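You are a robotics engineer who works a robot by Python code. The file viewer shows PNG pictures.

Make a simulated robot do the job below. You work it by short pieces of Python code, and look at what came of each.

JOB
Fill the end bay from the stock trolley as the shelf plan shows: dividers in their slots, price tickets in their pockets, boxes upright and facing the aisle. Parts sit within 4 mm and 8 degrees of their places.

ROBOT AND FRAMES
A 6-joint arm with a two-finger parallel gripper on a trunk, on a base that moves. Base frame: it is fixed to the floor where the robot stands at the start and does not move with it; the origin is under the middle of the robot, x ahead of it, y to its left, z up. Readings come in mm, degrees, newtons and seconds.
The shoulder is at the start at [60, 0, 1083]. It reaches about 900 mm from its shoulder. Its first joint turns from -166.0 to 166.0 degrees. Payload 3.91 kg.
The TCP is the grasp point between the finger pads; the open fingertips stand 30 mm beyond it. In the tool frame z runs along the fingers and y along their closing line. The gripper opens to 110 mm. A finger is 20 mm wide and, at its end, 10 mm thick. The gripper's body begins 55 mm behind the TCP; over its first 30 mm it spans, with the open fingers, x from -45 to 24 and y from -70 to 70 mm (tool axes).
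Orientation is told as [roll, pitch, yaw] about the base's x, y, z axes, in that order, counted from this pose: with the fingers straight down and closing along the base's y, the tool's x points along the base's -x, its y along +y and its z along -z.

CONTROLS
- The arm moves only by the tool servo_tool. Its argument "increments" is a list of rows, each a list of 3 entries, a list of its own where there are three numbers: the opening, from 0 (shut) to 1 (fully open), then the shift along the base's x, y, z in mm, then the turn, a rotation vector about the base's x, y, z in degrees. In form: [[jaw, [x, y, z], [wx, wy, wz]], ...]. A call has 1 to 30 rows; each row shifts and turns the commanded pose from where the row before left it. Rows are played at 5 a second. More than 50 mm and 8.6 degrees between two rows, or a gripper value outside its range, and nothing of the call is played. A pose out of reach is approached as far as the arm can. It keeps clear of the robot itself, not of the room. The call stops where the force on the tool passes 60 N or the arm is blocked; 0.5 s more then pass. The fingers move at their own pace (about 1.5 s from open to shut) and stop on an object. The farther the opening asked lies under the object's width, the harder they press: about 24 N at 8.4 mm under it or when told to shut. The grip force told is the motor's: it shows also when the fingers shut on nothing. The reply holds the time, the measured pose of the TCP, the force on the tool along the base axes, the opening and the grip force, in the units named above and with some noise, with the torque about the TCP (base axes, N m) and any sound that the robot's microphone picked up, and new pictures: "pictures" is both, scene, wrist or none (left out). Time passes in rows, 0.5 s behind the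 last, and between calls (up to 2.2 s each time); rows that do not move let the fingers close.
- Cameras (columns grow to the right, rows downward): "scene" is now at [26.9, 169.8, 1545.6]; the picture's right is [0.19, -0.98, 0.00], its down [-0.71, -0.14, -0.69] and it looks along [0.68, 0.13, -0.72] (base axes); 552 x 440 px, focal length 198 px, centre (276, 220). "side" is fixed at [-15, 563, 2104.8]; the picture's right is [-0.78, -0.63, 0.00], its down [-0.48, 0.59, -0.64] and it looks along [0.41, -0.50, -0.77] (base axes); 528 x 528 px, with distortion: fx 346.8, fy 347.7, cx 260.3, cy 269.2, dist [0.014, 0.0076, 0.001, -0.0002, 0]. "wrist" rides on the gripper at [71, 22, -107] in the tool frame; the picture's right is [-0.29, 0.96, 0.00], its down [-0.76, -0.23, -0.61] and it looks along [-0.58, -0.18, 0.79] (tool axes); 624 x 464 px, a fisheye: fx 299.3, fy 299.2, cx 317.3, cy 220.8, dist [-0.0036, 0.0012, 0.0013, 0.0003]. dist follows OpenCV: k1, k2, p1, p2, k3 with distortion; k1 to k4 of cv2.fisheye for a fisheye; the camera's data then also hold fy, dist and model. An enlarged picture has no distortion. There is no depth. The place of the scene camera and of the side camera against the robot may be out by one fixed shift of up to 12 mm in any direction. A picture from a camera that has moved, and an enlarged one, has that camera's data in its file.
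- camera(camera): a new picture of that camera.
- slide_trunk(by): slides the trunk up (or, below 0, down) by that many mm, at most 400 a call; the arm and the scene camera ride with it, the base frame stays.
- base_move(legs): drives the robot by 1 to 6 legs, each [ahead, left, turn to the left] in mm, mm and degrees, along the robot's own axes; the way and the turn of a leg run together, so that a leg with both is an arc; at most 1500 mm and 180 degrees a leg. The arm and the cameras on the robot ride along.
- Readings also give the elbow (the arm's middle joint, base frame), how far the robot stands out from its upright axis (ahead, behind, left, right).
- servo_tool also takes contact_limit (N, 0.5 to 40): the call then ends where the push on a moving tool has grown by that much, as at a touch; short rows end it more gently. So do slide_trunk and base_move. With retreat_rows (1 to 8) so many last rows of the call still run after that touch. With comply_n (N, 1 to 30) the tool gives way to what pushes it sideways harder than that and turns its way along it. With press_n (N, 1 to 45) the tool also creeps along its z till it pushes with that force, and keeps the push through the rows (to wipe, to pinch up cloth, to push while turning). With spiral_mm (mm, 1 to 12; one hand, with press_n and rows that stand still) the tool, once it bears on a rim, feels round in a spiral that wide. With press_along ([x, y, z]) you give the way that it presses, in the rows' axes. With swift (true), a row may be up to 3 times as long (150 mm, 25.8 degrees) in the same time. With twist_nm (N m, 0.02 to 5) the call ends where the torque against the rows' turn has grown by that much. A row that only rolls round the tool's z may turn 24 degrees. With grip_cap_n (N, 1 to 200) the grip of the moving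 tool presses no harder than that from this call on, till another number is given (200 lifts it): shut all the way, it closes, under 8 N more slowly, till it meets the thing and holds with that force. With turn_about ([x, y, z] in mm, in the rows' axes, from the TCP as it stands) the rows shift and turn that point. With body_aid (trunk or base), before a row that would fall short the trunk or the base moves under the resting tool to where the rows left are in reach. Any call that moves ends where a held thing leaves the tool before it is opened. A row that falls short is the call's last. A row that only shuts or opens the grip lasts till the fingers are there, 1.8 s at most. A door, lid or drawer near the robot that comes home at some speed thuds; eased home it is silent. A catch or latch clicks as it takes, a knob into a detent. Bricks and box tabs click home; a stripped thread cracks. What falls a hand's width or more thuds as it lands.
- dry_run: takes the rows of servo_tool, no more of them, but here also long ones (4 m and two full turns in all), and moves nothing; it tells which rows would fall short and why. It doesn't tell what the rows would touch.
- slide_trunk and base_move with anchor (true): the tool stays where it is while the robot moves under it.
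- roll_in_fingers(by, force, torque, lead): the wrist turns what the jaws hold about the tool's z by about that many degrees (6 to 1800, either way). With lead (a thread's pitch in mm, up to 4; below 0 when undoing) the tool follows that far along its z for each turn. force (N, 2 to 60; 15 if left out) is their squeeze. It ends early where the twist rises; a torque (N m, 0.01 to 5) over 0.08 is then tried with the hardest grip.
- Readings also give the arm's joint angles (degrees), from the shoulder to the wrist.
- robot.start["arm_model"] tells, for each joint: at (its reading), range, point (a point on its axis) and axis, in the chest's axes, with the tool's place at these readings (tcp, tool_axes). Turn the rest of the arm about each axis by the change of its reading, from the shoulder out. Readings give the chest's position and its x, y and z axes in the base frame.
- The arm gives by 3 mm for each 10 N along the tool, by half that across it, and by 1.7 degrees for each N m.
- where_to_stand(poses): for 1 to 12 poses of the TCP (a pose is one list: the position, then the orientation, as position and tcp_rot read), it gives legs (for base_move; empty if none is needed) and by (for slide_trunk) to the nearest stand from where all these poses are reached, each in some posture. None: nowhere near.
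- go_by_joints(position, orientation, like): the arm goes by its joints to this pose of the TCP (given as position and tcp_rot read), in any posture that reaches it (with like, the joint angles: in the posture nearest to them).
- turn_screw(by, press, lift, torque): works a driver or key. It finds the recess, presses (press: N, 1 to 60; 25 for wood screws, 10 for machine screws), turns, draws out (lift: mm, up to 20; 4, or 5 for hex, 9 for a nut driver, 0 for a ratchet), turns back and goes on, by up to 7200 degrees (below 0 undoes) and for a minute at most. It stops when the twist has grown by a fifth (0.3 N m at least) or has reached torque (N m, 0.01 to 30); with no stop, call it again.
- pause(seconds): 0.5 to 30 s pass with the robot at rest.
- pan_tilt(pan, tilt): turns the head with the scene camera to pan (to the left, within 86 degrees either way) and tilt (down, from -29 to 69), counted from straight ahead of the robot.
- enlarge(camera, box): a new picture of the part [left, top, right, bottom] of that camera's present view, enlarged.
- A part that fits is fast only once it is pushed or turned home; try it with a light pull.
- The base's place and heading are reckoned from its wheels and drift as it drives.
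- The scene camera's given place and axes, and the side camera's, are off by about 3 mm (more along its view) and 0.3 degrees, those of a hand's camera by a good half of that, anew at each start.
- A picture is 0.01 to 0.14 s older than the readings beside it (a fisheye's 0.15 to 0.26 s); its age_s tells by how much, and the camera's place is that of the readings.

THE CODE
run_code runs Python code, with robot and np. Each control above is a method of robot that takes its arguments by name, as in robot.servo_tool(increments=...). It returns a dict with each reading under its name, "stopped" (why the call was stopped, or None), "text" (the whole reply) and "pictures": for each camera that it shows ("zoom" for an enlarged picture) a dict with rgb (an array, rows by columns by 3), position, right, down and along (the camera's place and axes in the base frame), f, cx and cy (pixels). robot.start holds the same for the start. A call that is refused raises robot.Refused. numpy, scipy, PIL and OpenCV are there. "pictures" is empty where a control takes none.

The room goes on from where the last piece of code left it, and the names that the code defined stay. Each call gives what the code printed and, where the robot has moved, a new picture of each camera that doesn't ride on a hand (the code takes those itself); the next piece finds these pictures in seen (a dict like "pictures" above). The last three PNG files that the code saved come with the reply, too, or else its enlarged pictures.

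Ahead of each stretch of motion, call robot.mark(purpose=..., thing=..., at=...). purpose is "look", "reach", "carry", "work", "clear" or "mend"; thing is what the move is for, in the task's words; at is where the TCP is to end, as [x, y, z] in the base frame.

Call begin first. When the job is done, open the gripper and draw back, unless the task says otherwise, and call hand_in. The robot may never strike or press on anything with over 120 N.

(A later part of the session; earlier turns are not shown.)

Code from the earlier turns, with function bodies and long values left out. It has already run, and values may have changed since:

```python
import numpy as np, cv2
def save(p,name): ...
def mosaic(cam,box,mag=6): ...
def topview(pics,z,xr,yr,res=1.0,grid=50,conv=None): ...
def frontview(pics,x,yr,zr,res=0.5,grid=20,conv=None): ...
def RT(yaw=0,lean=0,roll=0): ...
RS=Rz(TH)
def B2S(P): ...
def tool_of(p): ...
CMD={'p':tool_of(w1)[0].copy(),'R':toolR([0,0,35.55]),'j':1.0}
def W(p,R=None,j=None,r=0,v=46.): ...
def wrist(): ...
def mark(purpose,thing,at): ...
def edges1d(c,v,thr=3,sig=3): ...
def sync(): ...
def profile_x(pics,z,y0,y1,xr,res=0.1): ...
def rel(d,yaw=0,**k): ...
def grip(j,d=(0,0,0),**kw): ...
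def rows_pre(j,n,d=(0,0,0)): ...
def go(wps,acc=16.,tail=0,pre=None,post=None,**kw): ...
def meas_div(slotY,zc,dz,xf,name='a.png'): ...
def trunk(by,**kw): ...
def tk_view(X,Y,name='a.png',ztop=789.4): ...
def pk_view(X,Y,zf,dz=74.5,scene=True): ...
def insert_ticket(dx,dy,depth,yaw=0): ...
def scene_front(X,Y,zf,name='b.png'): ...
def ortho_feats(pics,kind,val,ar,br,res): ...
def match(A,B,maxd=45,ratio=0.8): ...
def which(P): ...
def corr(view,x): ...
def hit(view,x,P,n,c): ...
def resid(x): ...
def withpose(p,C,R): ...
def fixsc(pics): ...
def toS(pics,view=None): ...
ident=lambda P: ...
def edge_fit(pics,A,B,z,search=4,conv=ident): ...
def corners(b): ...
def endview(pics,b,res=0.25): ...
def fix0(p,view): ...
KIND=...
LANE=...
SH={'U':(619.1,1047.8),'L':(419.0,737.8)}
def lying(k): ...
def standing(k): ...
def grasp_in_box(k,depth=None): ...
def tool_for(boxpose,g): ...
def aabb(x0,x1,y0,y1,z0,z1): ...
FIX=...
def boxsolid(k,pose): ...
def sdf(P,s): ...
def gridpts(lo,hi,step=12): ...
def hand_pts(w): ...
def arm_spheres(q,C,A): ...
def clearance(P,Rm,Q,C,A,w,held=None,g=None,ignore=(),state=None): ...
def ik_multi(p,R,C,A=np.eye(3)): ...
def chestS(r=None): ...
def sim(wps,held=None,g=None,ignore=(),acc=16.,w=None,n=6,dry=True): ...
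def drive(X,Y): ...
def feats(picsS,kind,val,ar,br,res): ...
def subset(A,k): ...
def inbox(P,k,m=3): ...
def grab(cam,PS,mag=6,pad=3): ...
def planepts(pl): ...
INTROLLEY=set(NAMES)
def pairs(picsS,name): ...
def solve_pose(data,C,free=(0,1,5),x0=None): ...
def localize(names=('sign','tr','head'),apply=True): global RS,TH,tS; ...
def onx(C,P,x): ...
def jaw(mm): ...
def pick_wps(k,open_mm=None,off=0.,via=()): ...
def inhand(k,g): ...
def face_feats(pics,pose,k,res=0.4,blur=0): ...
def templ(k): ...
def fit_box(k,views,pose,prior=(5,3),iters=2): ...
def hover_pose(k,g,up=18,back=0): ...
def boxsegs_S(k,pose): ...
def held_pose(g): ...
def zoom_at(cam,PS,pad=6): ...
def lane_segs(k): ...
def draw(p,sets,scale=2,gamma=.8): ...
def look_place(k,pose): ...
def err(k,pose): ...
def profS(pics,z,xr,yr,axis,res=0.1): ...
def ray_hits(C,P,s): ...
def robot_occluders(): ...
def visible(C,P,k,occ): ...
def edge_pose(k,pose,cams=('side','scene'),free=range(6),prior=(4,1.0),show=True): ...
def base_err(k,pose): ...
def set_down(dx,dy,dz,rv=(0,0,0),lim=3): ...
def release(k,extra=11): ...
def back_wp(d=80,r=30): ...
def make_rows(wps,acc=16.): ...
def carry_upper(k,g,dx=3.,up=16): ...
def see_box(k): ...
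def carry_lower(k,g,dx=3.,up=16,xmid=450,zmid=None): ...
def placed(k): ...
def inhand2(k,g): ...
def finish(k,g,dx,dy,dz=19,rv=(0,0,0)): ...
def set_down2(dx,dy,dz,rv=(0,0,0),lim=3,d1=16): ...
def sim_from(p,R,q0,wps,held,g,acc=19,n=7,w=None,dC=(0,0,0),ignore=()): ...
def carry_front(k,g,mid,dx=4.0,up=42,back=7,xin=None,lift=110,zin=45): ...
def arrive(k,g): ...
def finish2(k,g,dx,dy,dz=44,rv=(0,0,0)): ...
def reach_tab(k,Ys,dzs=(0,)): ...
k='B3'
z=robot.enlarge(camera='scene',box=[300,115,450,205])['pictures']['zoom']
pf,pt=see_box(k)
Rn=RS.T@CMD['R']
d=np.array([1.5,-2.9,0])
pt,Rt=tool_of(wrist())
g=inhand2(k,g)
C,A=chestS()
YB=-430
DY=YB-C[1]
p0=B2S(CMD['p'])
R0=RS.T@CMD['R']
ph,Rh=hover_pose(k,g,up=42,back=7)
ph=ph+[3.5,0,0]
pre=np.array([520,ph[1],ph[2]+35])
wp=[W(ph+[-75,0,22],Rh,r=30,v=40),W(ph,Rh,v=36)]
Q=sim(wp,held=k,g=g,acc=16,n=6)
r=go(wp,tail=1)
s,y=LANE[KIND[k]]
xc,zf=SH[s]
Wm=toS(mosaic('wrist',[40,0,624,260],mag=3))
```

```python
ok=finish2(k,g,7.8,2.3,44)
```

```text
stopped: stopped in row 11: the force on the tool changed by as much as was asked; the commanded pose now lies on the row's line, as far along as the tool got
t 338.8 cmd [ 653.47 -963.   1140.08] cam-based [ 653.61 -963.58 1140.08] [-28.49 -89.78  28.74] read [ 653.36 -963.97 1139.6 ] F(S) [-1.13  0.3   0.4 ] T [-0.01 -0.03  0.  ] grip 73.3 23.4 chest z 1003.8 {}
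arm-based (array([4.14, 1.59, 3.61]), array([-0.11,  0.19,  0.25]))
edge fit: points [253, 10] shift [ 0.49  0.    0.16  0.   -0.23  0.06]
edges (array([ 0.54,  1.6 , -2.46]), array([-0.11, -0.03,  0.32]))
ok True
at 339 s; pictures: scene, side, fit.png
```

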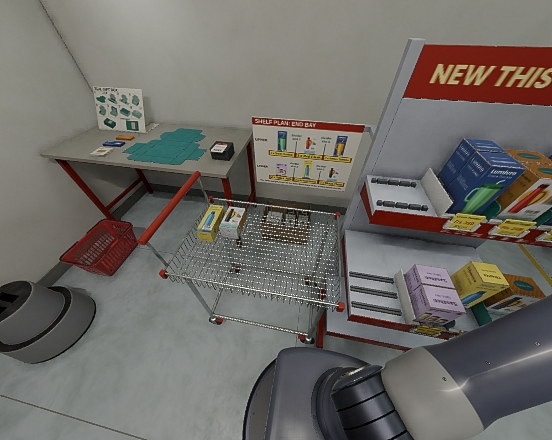

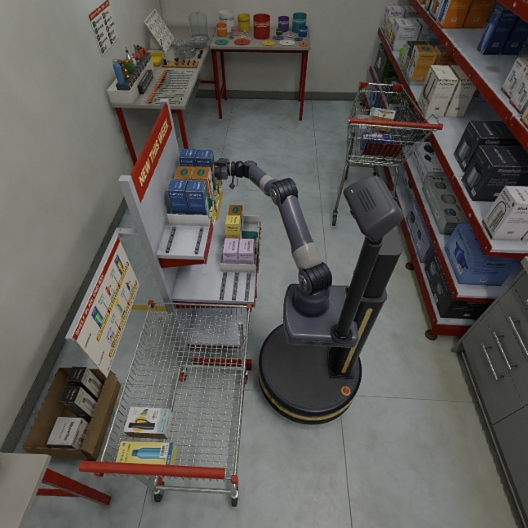

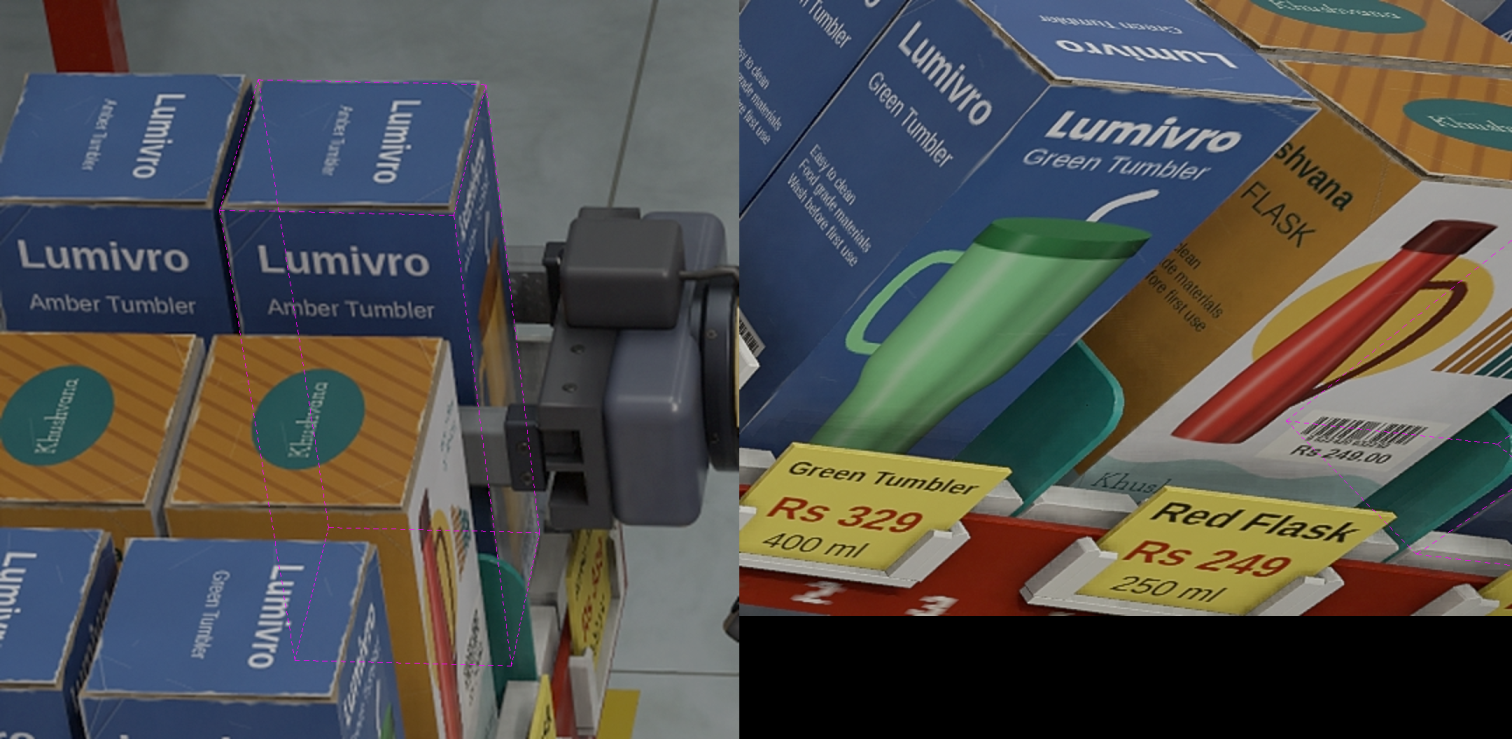

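```python
r=release(k)
wp=[back_wp(108)]
Q=sim(wp,n=4)
r=go(wp); assert not r['stopped']
e=placed('B3')
k='B2'; g=grasp_in_box(k); pp,Rp=tool_for(lying(k),g); print(pp,g[0])
C,A=chestS(); p0=B2S(CMD['p']); R0=RS.T@CMD['R']
for d in (60,120,200,300): print(d,clearance((p0+[0,d,0])[None],R0[None],Q[-1:],C+[0,d,0],A,np.array([85.]),None,g,())[:2])
mark('reach','Black Flask box',pp)
r=drive(90,-130); assert not r['stopped']
pics,data=localize()
pg=pp+[-2.0,-2.0,-0.5]
wp=[W((510,-330,1060),RT(0,42),r=110,v=48.5),W(pg+[-70,-25,150],RT(0,3),r=55,v=48.5,j=jaw(102)),W(pg+[0,0,80],Rp,r=16,v=40),W(pg,Rp,v=24)]
Q=sim(wp,acc=19,n=8)
pf,n,e=fit_box(k,[grab('scene',np.array([[a,b,0] for a in(-74,74) for b in(-44,44)])+lying(k)[0],mag=6)],lying(k),prior=(5,0.2)); print(pf[0]-lying(k)[0],n,e)
```

```text
t 339.4 cmd [ 653.47 -963.   1140.08] cam-based [ 654.13 -963.46 1140.09] [-14.05 -89.76  14.32] read [ 653.92 -963.87 1139.6 ] F(S) [-0.72  0.02  0.5 ] T [-0.02  0.01 -0.02] grip 84.3 0.1 chest z 1003.9 {'mean force': [0.13, -0.28, 0.17]}
6 rows; q end [  70.   48.    0.   59.   96.   71. -108.    0.] 
  min [  60.   48.    0.   45.   96.   61. -108.    0.] max [  70.   56.    0.   59.   97.   71. -102.    0.] step [3. 2. 0. 4. 0. 3. 2.]
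  gaps [(('fingers', 'B3'), (3.2, 2)), (('fingers', 'F4'), (14.3, 0)), (('body', 'Udiv2'), (14.3, 0)), (('body', 'Udiv3'), (15.2, 0))]
   every row is in reach
t 341.0 cmd [ 545.47 -963.   1140.08] cam-based [ 545.89 -963.93 1141.39] [-27.11 -89.86  27.24] read [ 545.48 -963.95 1141.2 ] F(S) [-1.08 -1.2  -0.8 ] T [-0.02  0.01  0.01] grip 84.3 0.0 chest z 1003.9 {}
edge fit: points [294, 11] shift [1.54 0.81 0.   0.   0.   2.18]
B3 placed (Y reads about 2.5 high): (array([1.54, 3.31, 0.  ]), array([0.  , 0.  , 2.18]))
[780.92  71.18 719.2 ] [ 10.   0. -28.]
60 [(('fingers', 'B3'), (46.9, 0)), (('fingers', 'B6'), (46.9, 0))]
120 [(('fingers', 'Udiv1'), (40.2, 0)), (('fingers', 'Udiv2'), (40.8, 0))]
200 [(('fingers', 'Udiv1'), (44.1, 0)), (('fingers', 'B5'), (46.9, 0))]
300 [(('fingers', 'B5'), (46.9, 0)), (('fingers', 'Udiv0'), (55.1, 0))]
matches {'sign': 782, 'tr': 143, 'head': 0} planar [-1.41  1.68  0.    0.    0.    0.21] 0.07 6dof [-1.72  1.56  0.56  0.01  0.01  0.22] 0.06
base now at [  89.19 -135.57 1003.6 ] heading -0.534021306598642
25 rows; q end [-19.  84.   0.  27.  -0.  69.  18.   0.] 
  min [ -19.    6.    0.   27.   -3.   33. -109.    0.] max [ 70.  84.   0. 109.  96.  74.  18.   0.] step [ 9.  8.  0. 11. 12.  6. 17.]
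  gaps [(('fingers', 'B2'), (5.0, 25)), (('fingers', 'B1'), (10.8, 25)), (('body', 'B2'), (26.5, 25)), (('body', 'B1'), (36.7, 25)), (('fingers', 'Udiv0'), (41.2, 2)), (('fingers', 'B5'), (48.9, 0)), (('fingers', 'Utick0'), (50.7, 2)), (('fingers', 'Ufascia'), (51.2, 6))]
   every row is in reach
[-0.68  0.06  0.96] [368] 0.21
at 343 s; pictures: scene, side, fit.png, face.png
```

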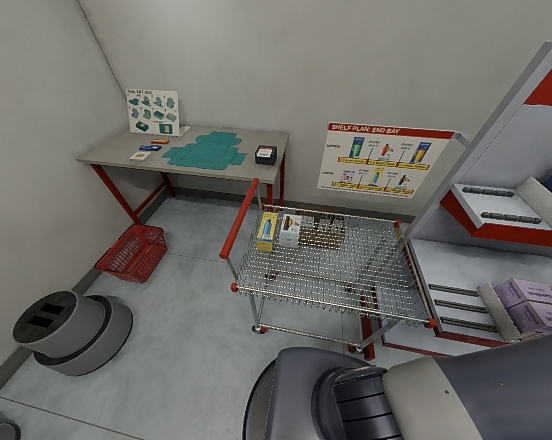

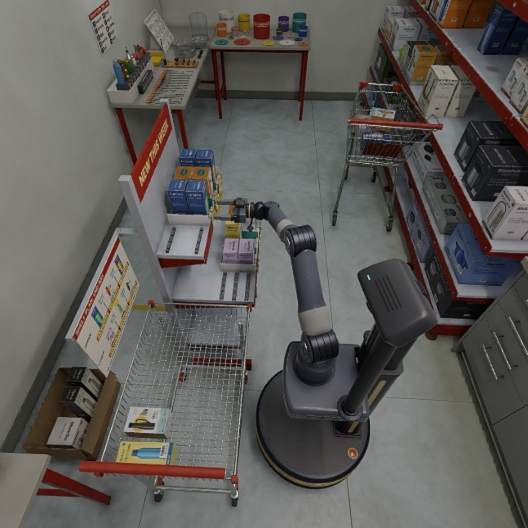

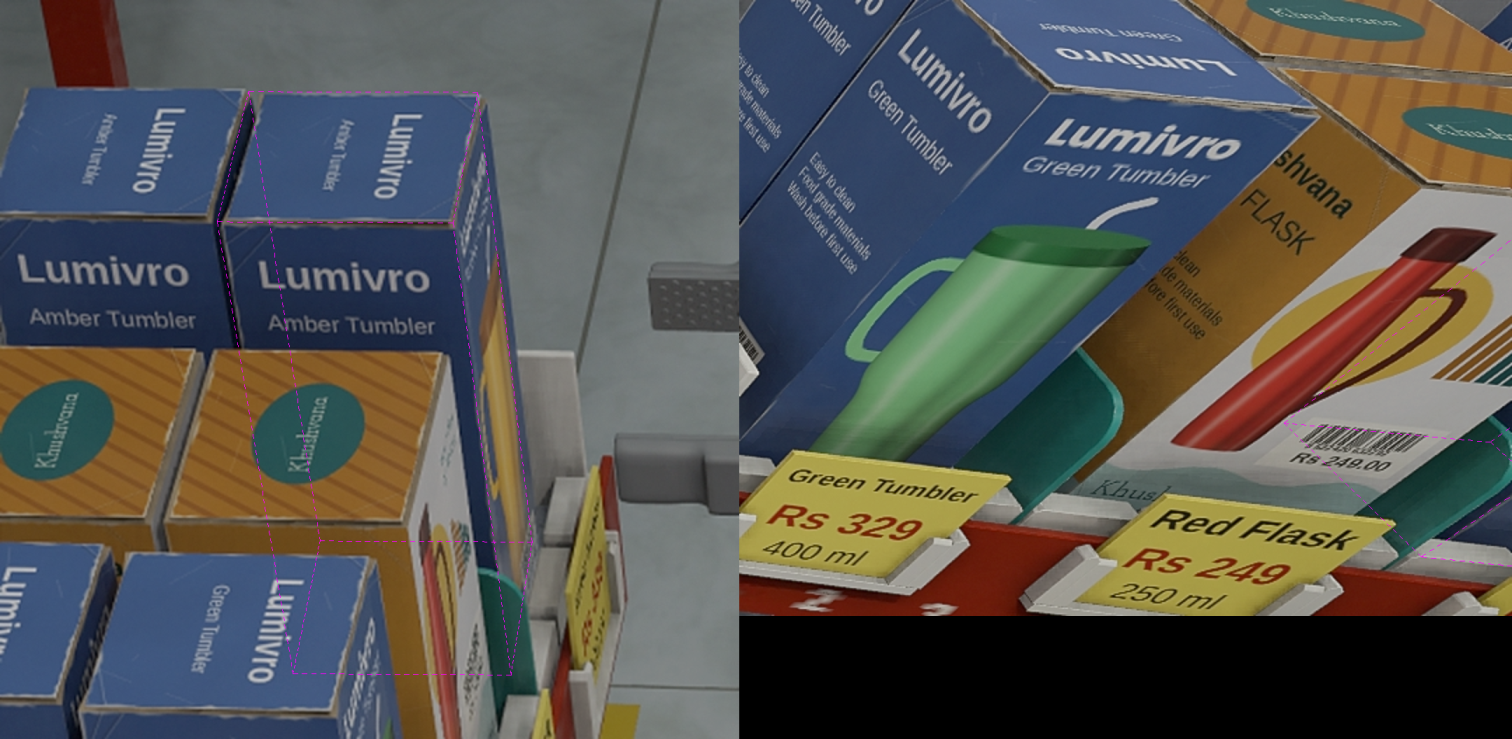

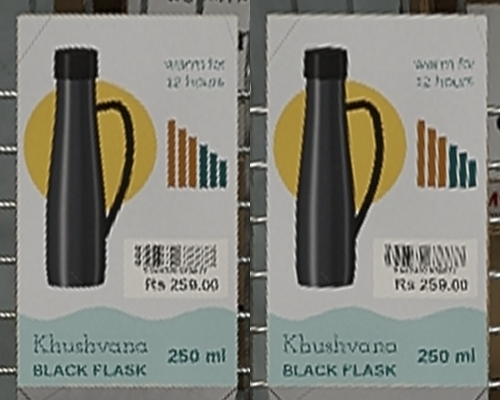

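```python
r=go(wp,acc=19); assert not r['stopped'] and 'short' not in r['text']
pt,Rt=tool_of(wrist()); print('tcp in box axes',lying(k)[1].T@(B2S(pt)-lying(k)[0]))
r=grip(0)
g=inhand2(k,g); INTROLLEY.discard(k)
C,A=chestS(); YB=-400; DY=YB-C[1]
p0=B2S(CMD['p']); R0=RS.T@CMD['R']; ph,Rh=hover_pose(k,g,up=42,back=7); ph=ph+[4,0,0]; print(ph)
for pre in (np.array([325,ph[1],ph[2]+40]),np.array([400,ph[1],ph[2]+135])):
    wp=[W(p0+[-3,-8,105],R0,r=45,v=42),W((520,-230,950),RT(0,22),r=130,v=48.5),W(pre-[0,DY,0],Rh,v=48.5)]
    Q=sim(wp,held=k,g=g,acc=19,n=6)
    for f in (.25,.5,.75,1):
        print(f,clearance((pre-[0,DY*(1-f),0])[None],Rh[None],Q[-1:],C+[0,DY*f,0],A,np.array([88.]),k,g,())[:3])
    Q2=sim_from(pre,Rh,Q[-1],[W(ph,Rh,v=36)],k,g,dC=(0,DY,0),n=6)
```

```text
t 349.1 cmd [778.92  69.18 718.7 ] cam-based [776.82  68.03 719.22] [-0.12  0.1  -0.11] read [778.06  67.92 719.4 ] F(S) [-0.52  0.48  0.2 ] T [-0.01  0.02 -0.02] grip 102.5 0.0 chest z 1003.2 {}
tcp in box axes [  5.9   -3.14 -27.98]
t 350.8 cmd [778.92  69.18 718.7 ] cam-based [779.12  67.96 717.97] [ 0.1   0.24 -0.05] read [778.6   68.88 721.2 ] F(S) [0.5  0.02 0.6 ] T [-0.11  0.04  0.  ] grip 88.3 24.0 chest z 1003.2 {'mean force': [0.05, -0.39, 0.45]}
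in hand: matches [60] err 0.26 grasp point in box [  8.13  -0.07 -25.52] (planned [ 10.   0. -28.] ) turn [-0.    0.   -0.01]
[ 444.82 -964.5   861.93]
25 rows; q end [  93.   71.    0.   61.   88.   92. -132.    0.] 
  min [ -18.   14.    0.   28.   -2.   26. -140.    0.] max [ 93.  83.   0. 119.  88.  92.  18.   0.] step [10.  8.  0. 13. 14.  9. 20.]
  gaps [(('box', 'B4'), (28.5, 22)), (('box', 'Ldiv0'), (29.3, 22)), (('box', 'B1'), (30.7, 0)), (('body', 'B1'), (36.7, 0)), (('box', 'rimB'), (42.2, 0)), (('box', 'Ltick0'), (53.9, 23))]
   every row is in reach
0.25 [(('box', 'Ldiv1'), (43.2, 0)), (('box', 'B4'), (50.8, 0)), (('box', 'Ltick0'), (57.1, 0))]
0.5 [(('box', 'Ldiv1'), (43.2, 0)), (('box', 'Ldiv2'), (51.7, 0)), (('box', 'B4'), (52.4, 0))]
0.75 [(('box', 'Ldiv2'), (43.2, 0)), (('box', 'Ltick1'), (57.1, 0)), (('box', 'Ltick2'), (57.1, 0))]
1 [(('box', 'Ldiv3'), (44.2, 0)), (('box', 'Ldiv2'), (45.2, 0)), (('box', 'Ltick2'), (57.1, 0))]
6 rows; q end [  80.   77.    0.   57.   96.   84. -134.    0.] 
  min [  80.   71.    0.   57.   88.   84. -134.    0.] max [  93.   77.    0.   61.   96.   92. -132.    0.] step [3. 2. 0. 1. 2. 2. 1.]
  gaps [(('box', 'F5'), (6.0, 6)), (('box', 'Ldiv2'), (13.5, 6)), (('box', 'Ltick2'), (14.8, 5)), (('box', 'Ldiv3'), (16.0, 3)), (('fingers', 'F5'), (22.5, 6)), (('box', 'Lcomb'), (30.0, 6))]
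24 rows; q end [  85.   61.    0.   63.   93.   86. -124.    0.] 
  min [ -18.   13.    0.   28.   -2.   28. -129.    0.] max [ 85.  83.   0. 116.  93.  86.  18.   0.] step [10.  8.  0. 13. 14.  8. 20.]
  gaps [(('box', 'B1'), (30.7, 0)), (('box', 'B4'), (35.9, 21)), (('body', 'B1'), (36.7, 0)), (('box', 'rimB'), (42.2, 0)), (('box', 'Ufascia'), (52.1, 17)), (('box', 'F6'), (59.9, 21))]
   every row is in reach
0.25 [(('box', 'B4'), (49.0, 0)), (('box', 'F3'), (50.9, 0)), (('box', 'F6'), (70.6, 0))]
0.5 [(('box', 'B4'), (50.7, 0)), (('box', 'F3'), (50.8, 0)), (('box', 'F6'), (71.8, 0))]
0.75 [(('box', 'F3'), (50.8, 0)), (('box', 'F5'), (58.5, 0)), (('fingers', 'F3'), (90.9, 0))]
1 [(('box', 'F5'), (58.5, 0)), (('box', 'F3'), (65.3, 0)), (('fingers', 'F3'), (96.1, 0))]
6 rows; q end [  80.   77.    0.   57.   96.   84. -134.    0.] 
  min [  80.   61.    0.   57.   93.   84. -134.    0.] max [  85.   77.    0.   63.   96.   86. -124.    0.] step [1. 4. 0. 2. 1. 1. 3.]
  gaps [(('box', 'F5'), (6.0, 6)), (('box', 'Ldiv2'), (13.5, 6)), (('box', 'Ldiv3'), (16.0, 5)), (('box', 'Ltick2'), (18.3, 6)), (('fingers', 'F5'), (22.5, 6)), (('box', 'Lcomb'), (30.0, 6))]
at 351 s; pictures: scene, side, face.png
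```

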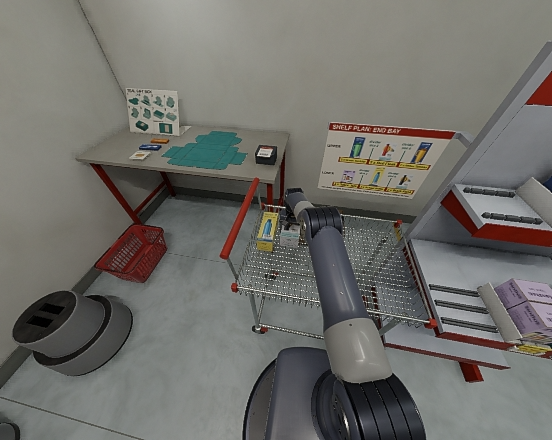

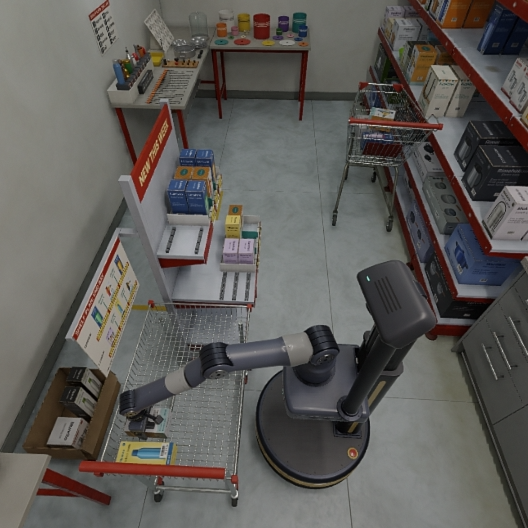

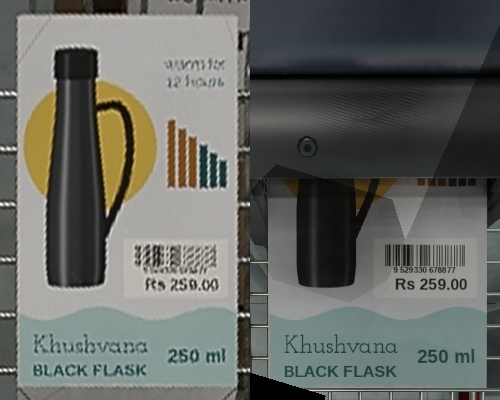

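```python
pre=np.array([388,ph[1],ph[2]+135])
wp=[W(p0+[-3,-8,105],R0,r=45,v=42),W((520,-230,955),RT(0,22),r=130,v=48.5),W(pre-[0,DY,0],Rh,v=48.5)]
Q=sim(wp,held=k,g=g,acc=19,n=6)
mark('carry','Black Flask box',hover_pose(k,g,up=0)[0])
r=go(wp,acc=19); assert not r['stopped'] and 'short' not in r['text']
r=drive(90,YB); assert not r['stopped']
pics,data=localize()
print(B2S(CMD['p']), base_err(k,held_pose(g)))
assert abs(B2S(CMD['p'])[1]-ph[1])<25
wp=[W(ph+[-18,0,45],Rh,r=25,v=40),W(ph,Rh,v=30)]
Q=sim(wp,held=k,g=g,acc=16,n=6)
r=go(wp,tail=1); assert not r['stopped']
e0,e1=arrive(k,g)
s,y=LANE[KIND[k]]; xc,zf=SH[s]
Wm=toS(mosaic('wrist',[40,0,624,330],mag=3)); print('wrist camera at',Wm[0]['position'])
save(frontview(Wm,xc,(y-90,y+90),(zf-10,zf+90),res=0.2,grid=10,conv=ident),'a.png')
```

```text
24 rows; q end [  86.   61.    0.   63.   92.   87. -124.    0.] 
  min [ -18.   13.    0.   28.   -2.   29. -129.    0.] max [ 86.  83.   0. 116.  92.  87.  18.   0.] step [10.  8.  0. 13. 14.  8. 20.]
  gaps [(('box', 'B1'), (30.7, 0)), (('body', 'B1'), (36.7, 0)), (('box', 'B4'), (36.7, 21)), (('box', 'rimB'), (42.2, 0)), (('box', 'Ufascia'), (57.6, 17)), (('fingers', 'B1'), (61.8, 0))]
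   every row is in reach
t 356.8 cmd [ 388.   -696.43  996.93] cam-based [ 386.59 -696.06  995.77] [  1.25 -89.77  -1.16] read [ 388.35 -696.19  997.5 ] F(S) [-0.44  0.06 -1.5 ] T [-0.04  0.01 -0.02] grip 88.3 24.4 chest z 1004.0 {}
matches {'sign': 800, 'tr': 92, 'head': 68} planar [-0.57 -2.35  0.    0.    0.    0.17] 0.07 6dof [-0.63 -2.7   0.51  0.01  0.02  0.18] 0.05
base now at [  90.78 -397.61 1003.5 ] heading -0.3351943328775707
[ 391.46 -957.04  996.22] (array([-56.77,   7.34, 176.23]), array([-0.13,  0.29,  0.39]))
7 rows; q end [  81.   77.    0.   56.   96.   83. -133.    0.] 
  min [  81.   60.    0.   56.   92.   83. -133.    0.] max [  86.   77.    0.   64.   96.   87. -124.    0.] step [1. 4. 0. 2. 1. 1. 2.]
  gaps [(('box', 'F5'), (6.0, 7)), (('box', 'Ldiv2'), (13.5, 6)), (('box', 'Ldiv3'), (16.0, 6)), (('box', 'Ltick2'), (18.3, 7)), (('fingers', 'F5'), (22.5, 7)), (('box', 'Lcomb'), (30.0, 7))]
   every row is in reach
t 360.6 cmd [ 444.82 -964.5   861.93] cam-based [ 442.49 -965.6   864.94] [ 14.1  -89.71 -14.19] read [ 441.28 -965.35  863.4 ] F(S) [-0.01 -0.36 -1.6 ] T [ 0.    0.04 -0.04] grip 88.3 23.8 chest z 1003.5 {}
arm-based (array([-5.74, -1.02, 44.96]), array([ 0.07,  0.28, -0.09]))
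edge fit: points [358, 132] shift [ 0.67  0.   -2.92  0.   -0.41  0.07]
edges (array([-8.54, -1.02, 37.54]), array([ 0.07, -0.13, -0.02]))
wrist camera at [ 335.17 -943.35  794.5 ]
at 361 s; pictures: scene, side, fit.png, a.png
```

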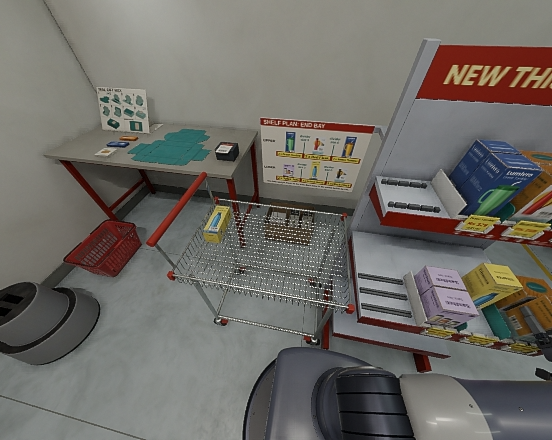

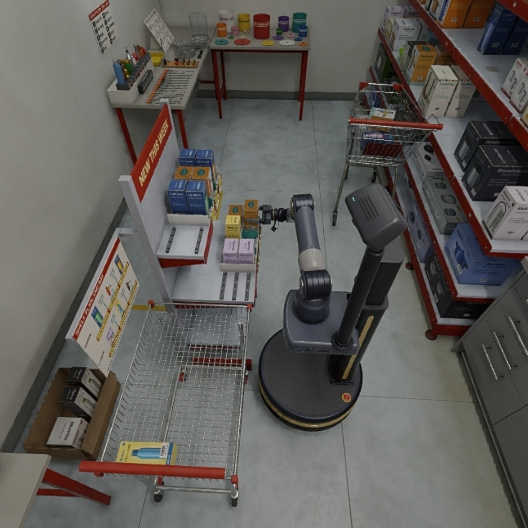

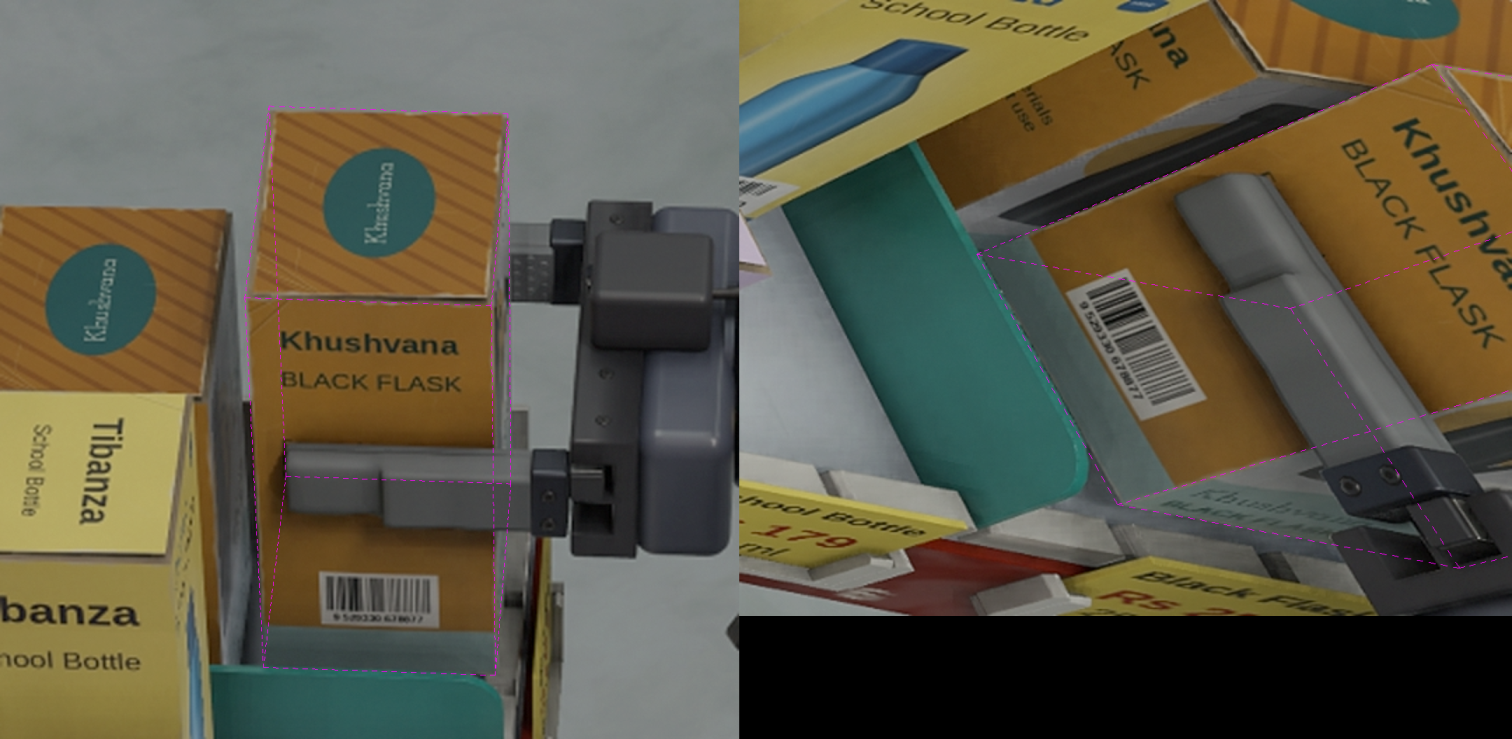

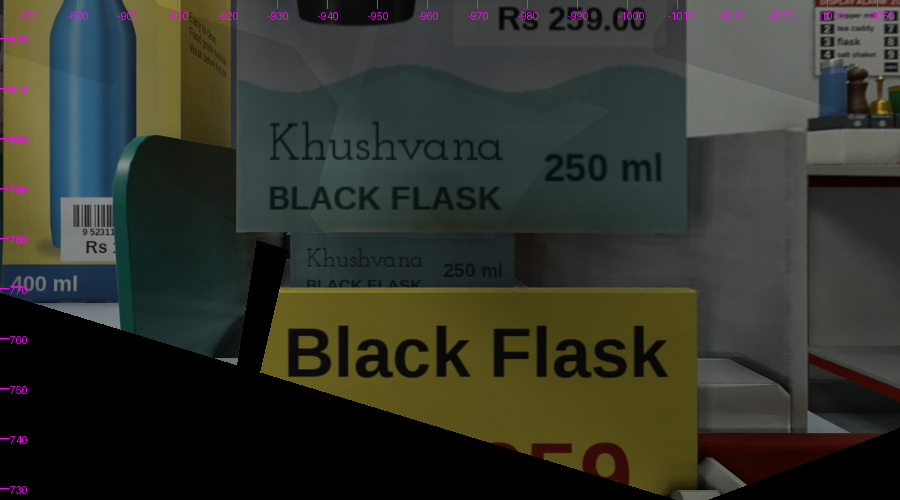

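```python
ok=finish2(k,g,7.8,2.1,47)
```

```text
stopped: stopped in row 11: the force on the tool changed by as much as was asked; the commanded pose now lies on the row's line, as far along as the tool got
t 363.4 cmd [ 452.62 -962.4   823.24] cam-based [ 451.15 -962.72  823.24] [ -9.56 -89.8    9.38] read [ 451.09 -962.74  823.8 ] F(S) [0.39 0.22 0.2 ] T [-0.04 -0.04  0.02] grip 88.3 24.2 chest z 1003.4 {}
arm-based (array([3.05, 1.7 , 3.28]), array([-0.03,  0.2 , -0.18]))
edge fit: points [287, 143] shift [-0.86  0.    0.64  0.   -0.15  0.5 ]
edges (array([-0.92,  1.54, -1.99]), array([-0.03,  0.05,  0.32]))
ok True
at 363 s; pictures: scene, side, fit.png
```

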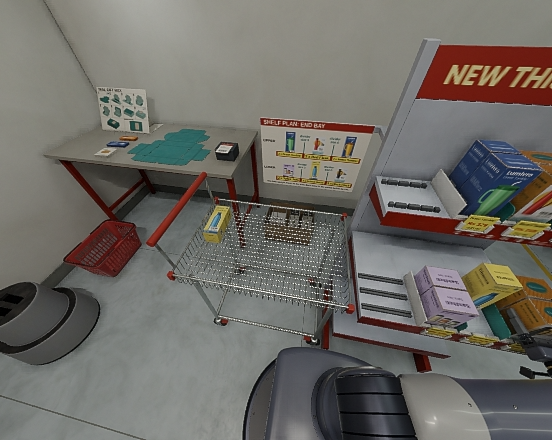

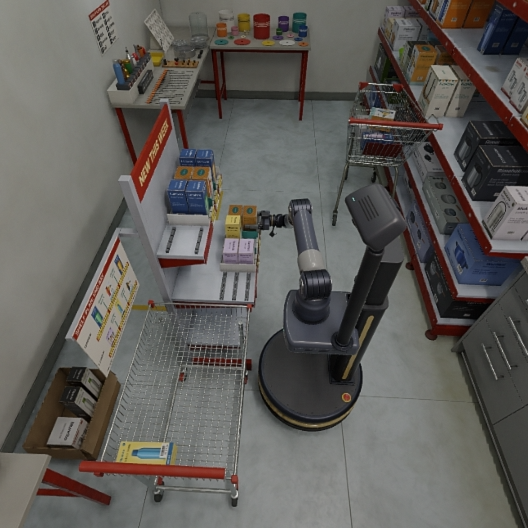

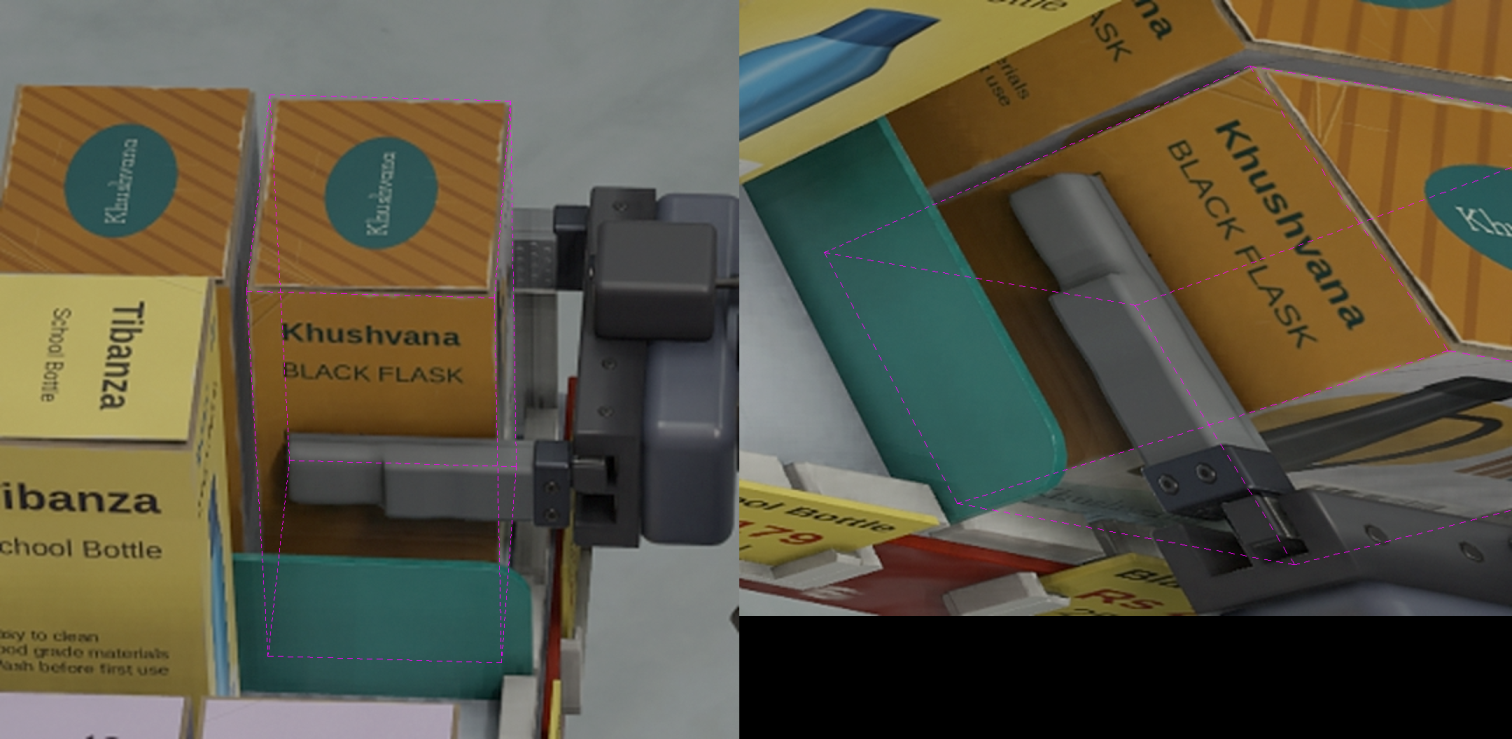

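```python
for kk in ['F5','F3','F6','B4']:
    st=standing(kk); pe=edge_pose(kk,(st[0]+[0,0,-2.3],st[1]),free=(0,1,5),prior=(4,1),show=(kk=='F5')); print(kk,base_err(kk,pe))
zs=zoom_at('side',np.array([[x,y,z] for x in(405,590) for y in(-1030,-900) for z in(790,886)]),pad=3)
zs=zs if isinstance(zs,list) else [zs]
save(topview(zs,737.8+148-2.3,(400,600),(-1040,-890),res=0.2,grid=10,conv=ident),'a.png')
```

```text
edge fit: points [250, 189] shift [1.26 0.11 0.   0.   0.   0.12]
F5 (array([ 1.26,  0.11, -2.3 ]), array([0.  , 0.  , 0.12]))
edge fit: points [300, 310] shift [-0.07  0.87  0.    0.    0.    0.45]
F3 (array([-0.07,  0.87, -2.3 ]), array([0.  , 0.  , 0.45]))
edge fit: points [238, 234] shift [0.75 1.1  0.   0.   0.   0.62]
F6 (array([ 0.75,  1.1 , -2.3 ]), array([0.  , 0.  , 0.62]))
edge fit: points [315, 293] shift [-0.13  0.77  0.    0.    0.    0.35]
B4 (array([-0.13,  0.77, -2.3 ]), array([0.  , 0.  , 0.35]))
at 363 s; pictures: fit.png, a.png
```

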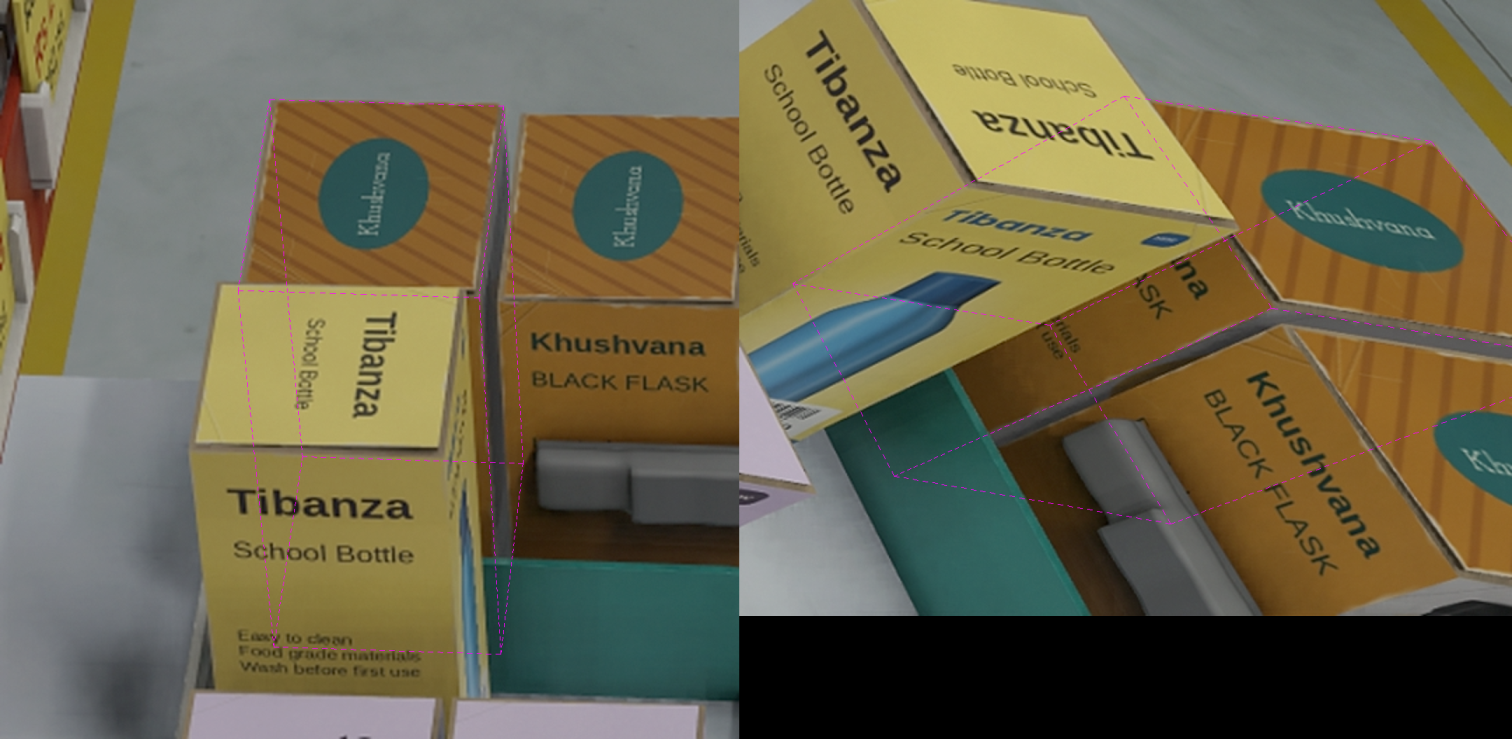

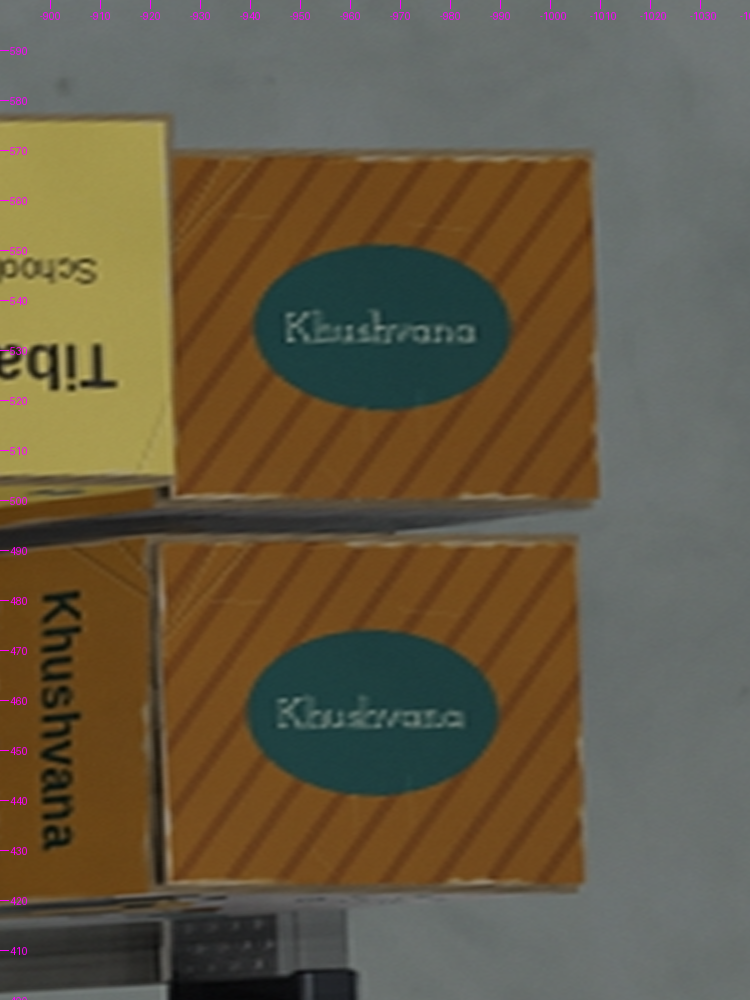

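```python
r=release(k)
wp=[back_wp(108)]
Q=sim(wp,n=4)
r=go(wp); assert not r['stopped']
k='B1'; g=grasp_in_box(k); pp,Rp=tool_for(lying(k),g); print(pp,g[0])
C,A=chestS(); p0=B2S(CMD['p']); R0=RS.T@CMD['R']
gaps=[clearance((p0+[0,d,0])[None],R0[None],Q[-1:],C+[0,d,0],A,np.array([99.]),None,g,())[:2] for d in (40,80,120,160,200,240,280,330)]; print(gaps)
assert min(x[0][1][0] for x in gaps)>22
mark('reach','School Bottle box',pp)
r=drive(90,-75); assert not r['stopped']
pics,data=localize()
pre=pp+lying(k)[1][:,1]*-4.0+[-1,0,66]
wp=[W((365,-540,920),RT(0,72),r=70,v=48.5),W((500,-150,960),RT(0,20),r=130,v=48.5,j=jaw(83)),W(pre+[-20,-70,25],Rp,r=35,v=48.5),W(pre,Rp,v=30)]
Q=sim(wp,acc=19,n=8)
Q2=sim_from(pre,Rp,Q[-1],[W(pre-[0,0,65],Rp,v=12)],None,g,w=83)
```

```text
t 364.0 cmd [ 452.62 -962.4   823.24] cam-based [ 450.98 -962.67  823.54] [  6.4  -89.81  -6.58] read [ 450.95 -962.77  824.  ] F(S) [ 0.49 -0.34  0.8 ] T [0.01 0.01 0.02] grip 99.1 0.1 chest z 1003.5 {'mean force': [-0.04, -0.06, -0.15]}
6 rows; q end [  91.   81.    0.   55.   89.   91. -137.    0.] 
  min [  80.   81.    0.   53.   89.   83. -137.    0.] max [  91.   82.    0.   55.   97.   91. -136.    0.] step [3. 0. 0. 1. 2. 2. 0.]
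  gaps [(('fingers', 'B2'), (3.4, 3)), (('fingers', 'Ldiv3'), (10.4, 0)), (('body', 'Ldiv2'), (11.5, 0)), (('fingers', 'Ldiv2'), (14.5, 0))]
   every row is in reach
t 365.7 cmd [ 344.62 -962.4   823.24] cam-based [ 343.77 -960.5   823.35] [  8.22 -89.81  -8.32] read [ 343.87 -961.59  825.  ] F(S) [ 0.01  0.36 -0.2 ] T [-0.02  0.04  0.  ] grip 99.1 0.0 chest z 1003.5 {}
[750.19 180.45 719.2 ] [  2.   0. -28.]
[[(('fingers', 'B2'), (47.7, 0)), (('fingers', 'Ldiv2'), (47.9, 0))], [(('fingers', 'Ldiv2'), (44.8, 0)), (('fingers', 'B2'), (47.7, 0))], [(('fingers', 'Ldiv1'), (37.2, 0)), (('fingers', 'Ldiv2'), (37.2, 0))], [(('fingers', 'B4'), (47.7, 0)), (('fingers', 'Ldiv1'), (47.9, 0))], [(('fingers', 'Ldiv1'), (44.8, 0)), (('fingers', 'B4'), (47.7, 0))], [(('fingers', 'Ldiv0'), (35.6, 0)), (('fingers', 'Ldiv1'), (37.2, 0))], [(('fingers', 'Ldiv0'), (45.7, 0)), (('fingers', 'B4'), (47.7, 0))], [(('fingers', 'Ldiv0'), (39.2, 0)), (('fingers', 'B4'), (47.7, 0))]]
matches {'sign': 811, 'tr': 62, 'head': 0} planar [-0.41  1.32  0.    0.    0.    0.33] 0.08 6dof [-0.84  1.3   0.84  0.02  0.02  0.34] 0.05
base now at [  88.15  -76.01 1004.8 ] heading -0.4359968544824686
25 rows; q end [-23.  75.   0.  34.  -0.  71.  21.   0.] 
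  min [ -23.   10.    0.   34.   -2.   28. -140.    0.] max [ 91.  81.   0. 121.  89.  90.  21.   0.] step [10. 10.  0. 12. 13.  8. 20.]
  gaps [(('fingers', 'B1'), (8.4, 25)), (('fingers', 'rimL'), (9.3, 25)), (('body', 'handle'), (17.0, 25)), (('arm', 'handle'), (26.6, 25)), (('camera', 'handle'), (27.3, 25)), (('fingers', 'Ldiv0'), (43.1, 1)), (('fingers', 'B4'), (44.1, 2)), (('fingers', 'handle'), (48.6, 24))]
   every row is in reach
7 rows; q end [-23.  82.   0.  32.  -0.  67.  21.   0.] 
  min [-23.  75.   0.  32.  -0.  67.  21.   0.] max [-23.  82.   0.  34.  -0.  71.  21.   0.] step [0. 1. 0. 0. 0. 1. 0.]
  gaps [(('fingers', 'B1'), (2.5, 2)), (('fingers', 'rimL'), (3.3, 7)), (('arm', 'handle'), (16.0, 7)), (('body', 'handle'), (17.0, 0)), (('body', 'rimL'), (25.6, 7)), (('camera', 'handle'), (27.3, 0)), (('body', 'B1'), (28.0, 7))]
at 368 s; pictures: scene, side, 1417_zoom.png, 1419_zoom.png, 1420_zoom.png
```

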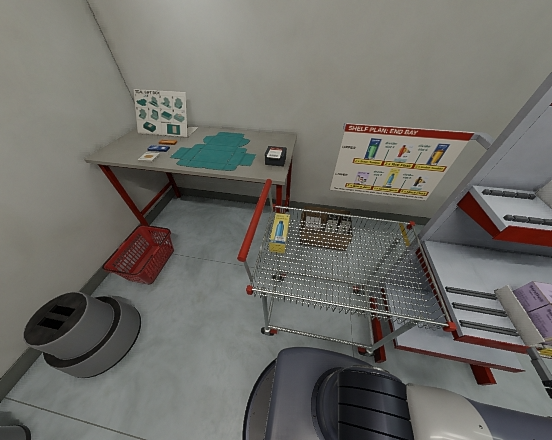

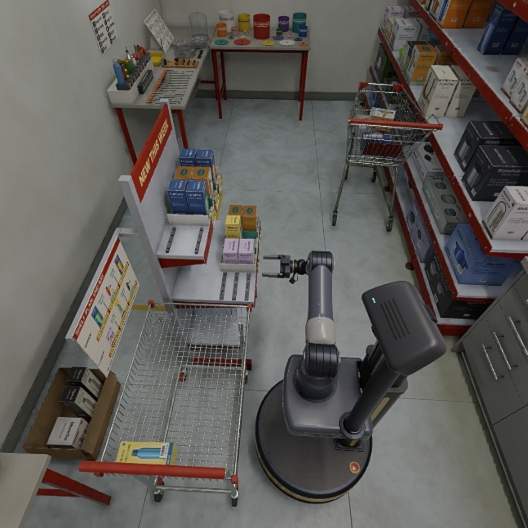

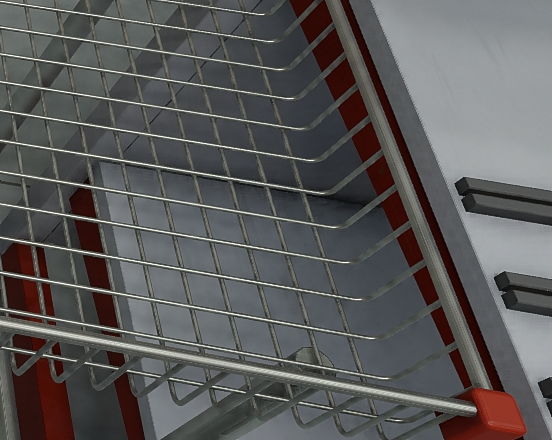

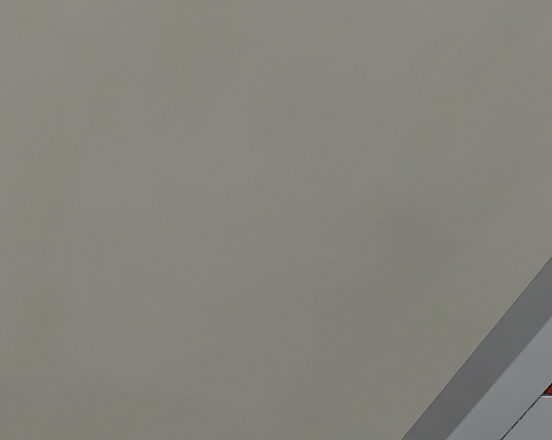

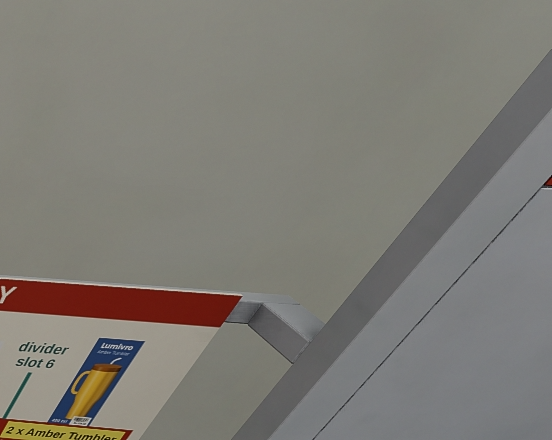

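```python
r=go(wp,acc=19,tail=1); assert not r['stopped'] and 'short' not in r['text']
pf,pt=see_box(k); print(pt, FIX['handle'])
wc=pt+[0,0,205]
ims=[]
for cam in('side','scene'):
    p=zoom_at(cam,np.array([wc+[a,b,c] for a in(-90,90) for b in(-90,110) for c in(-110,60)]),pad=3)
    ax=np.array([-np.sin(np.radians(22.6)),np.cos(np.radians(22.6)),0]); u=np.array([ax[1],-ax[0],0]); v=np.array([0,0,1.])
    segs=[]
    for L in(-50,50):
        c=[wc+ax*L+36*(np.cos(t)*u+np.sin(t)*v) for t in np.linspace(0,2*np.pi,25)]; segs+=list(zip(c[:-1],c[1:]))
    ims.append(draw(p,[(segs,(255,0,255))],scale=2))
hm=max(i.shape[0] for i in ims); save(np.hstack([np.pad(i,((0,hm-i.shape[0]),(0,0),(0,0))) for i in ims]),'b.png')
```

```text
t 374.0 cmd [749.31 176.45 785.2 ] cam-based [747.73 176.05 787.  ] [-0.11 -0.13  1.48] read [747.77 176.53 788.1 ] F(S) [ 0.36 -0.36 -0.8 ] T [-0.01  0.01  0.03] grip 83.2 0.0 chest z 1002.9 {}
box in wrist frame: shift [-0.32 -2.32 -0.79] turn [ 0.08  0.25 -0.07] [86] 0.17
tcp in box axes [-0.38 -1.95 40.59] turn [-0.2  -0.38 -0.1 ]
[747.73 176.05 787.  ] (array([670. , 256.5, 915. ]), array([[1., 0., 0.],
       [0., 1., 0.],
       [0., 0., 1.]]), array([230. ,  14.5,  15. ]))
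at 374 s; pictures: scene, side, face.png, a.png
```

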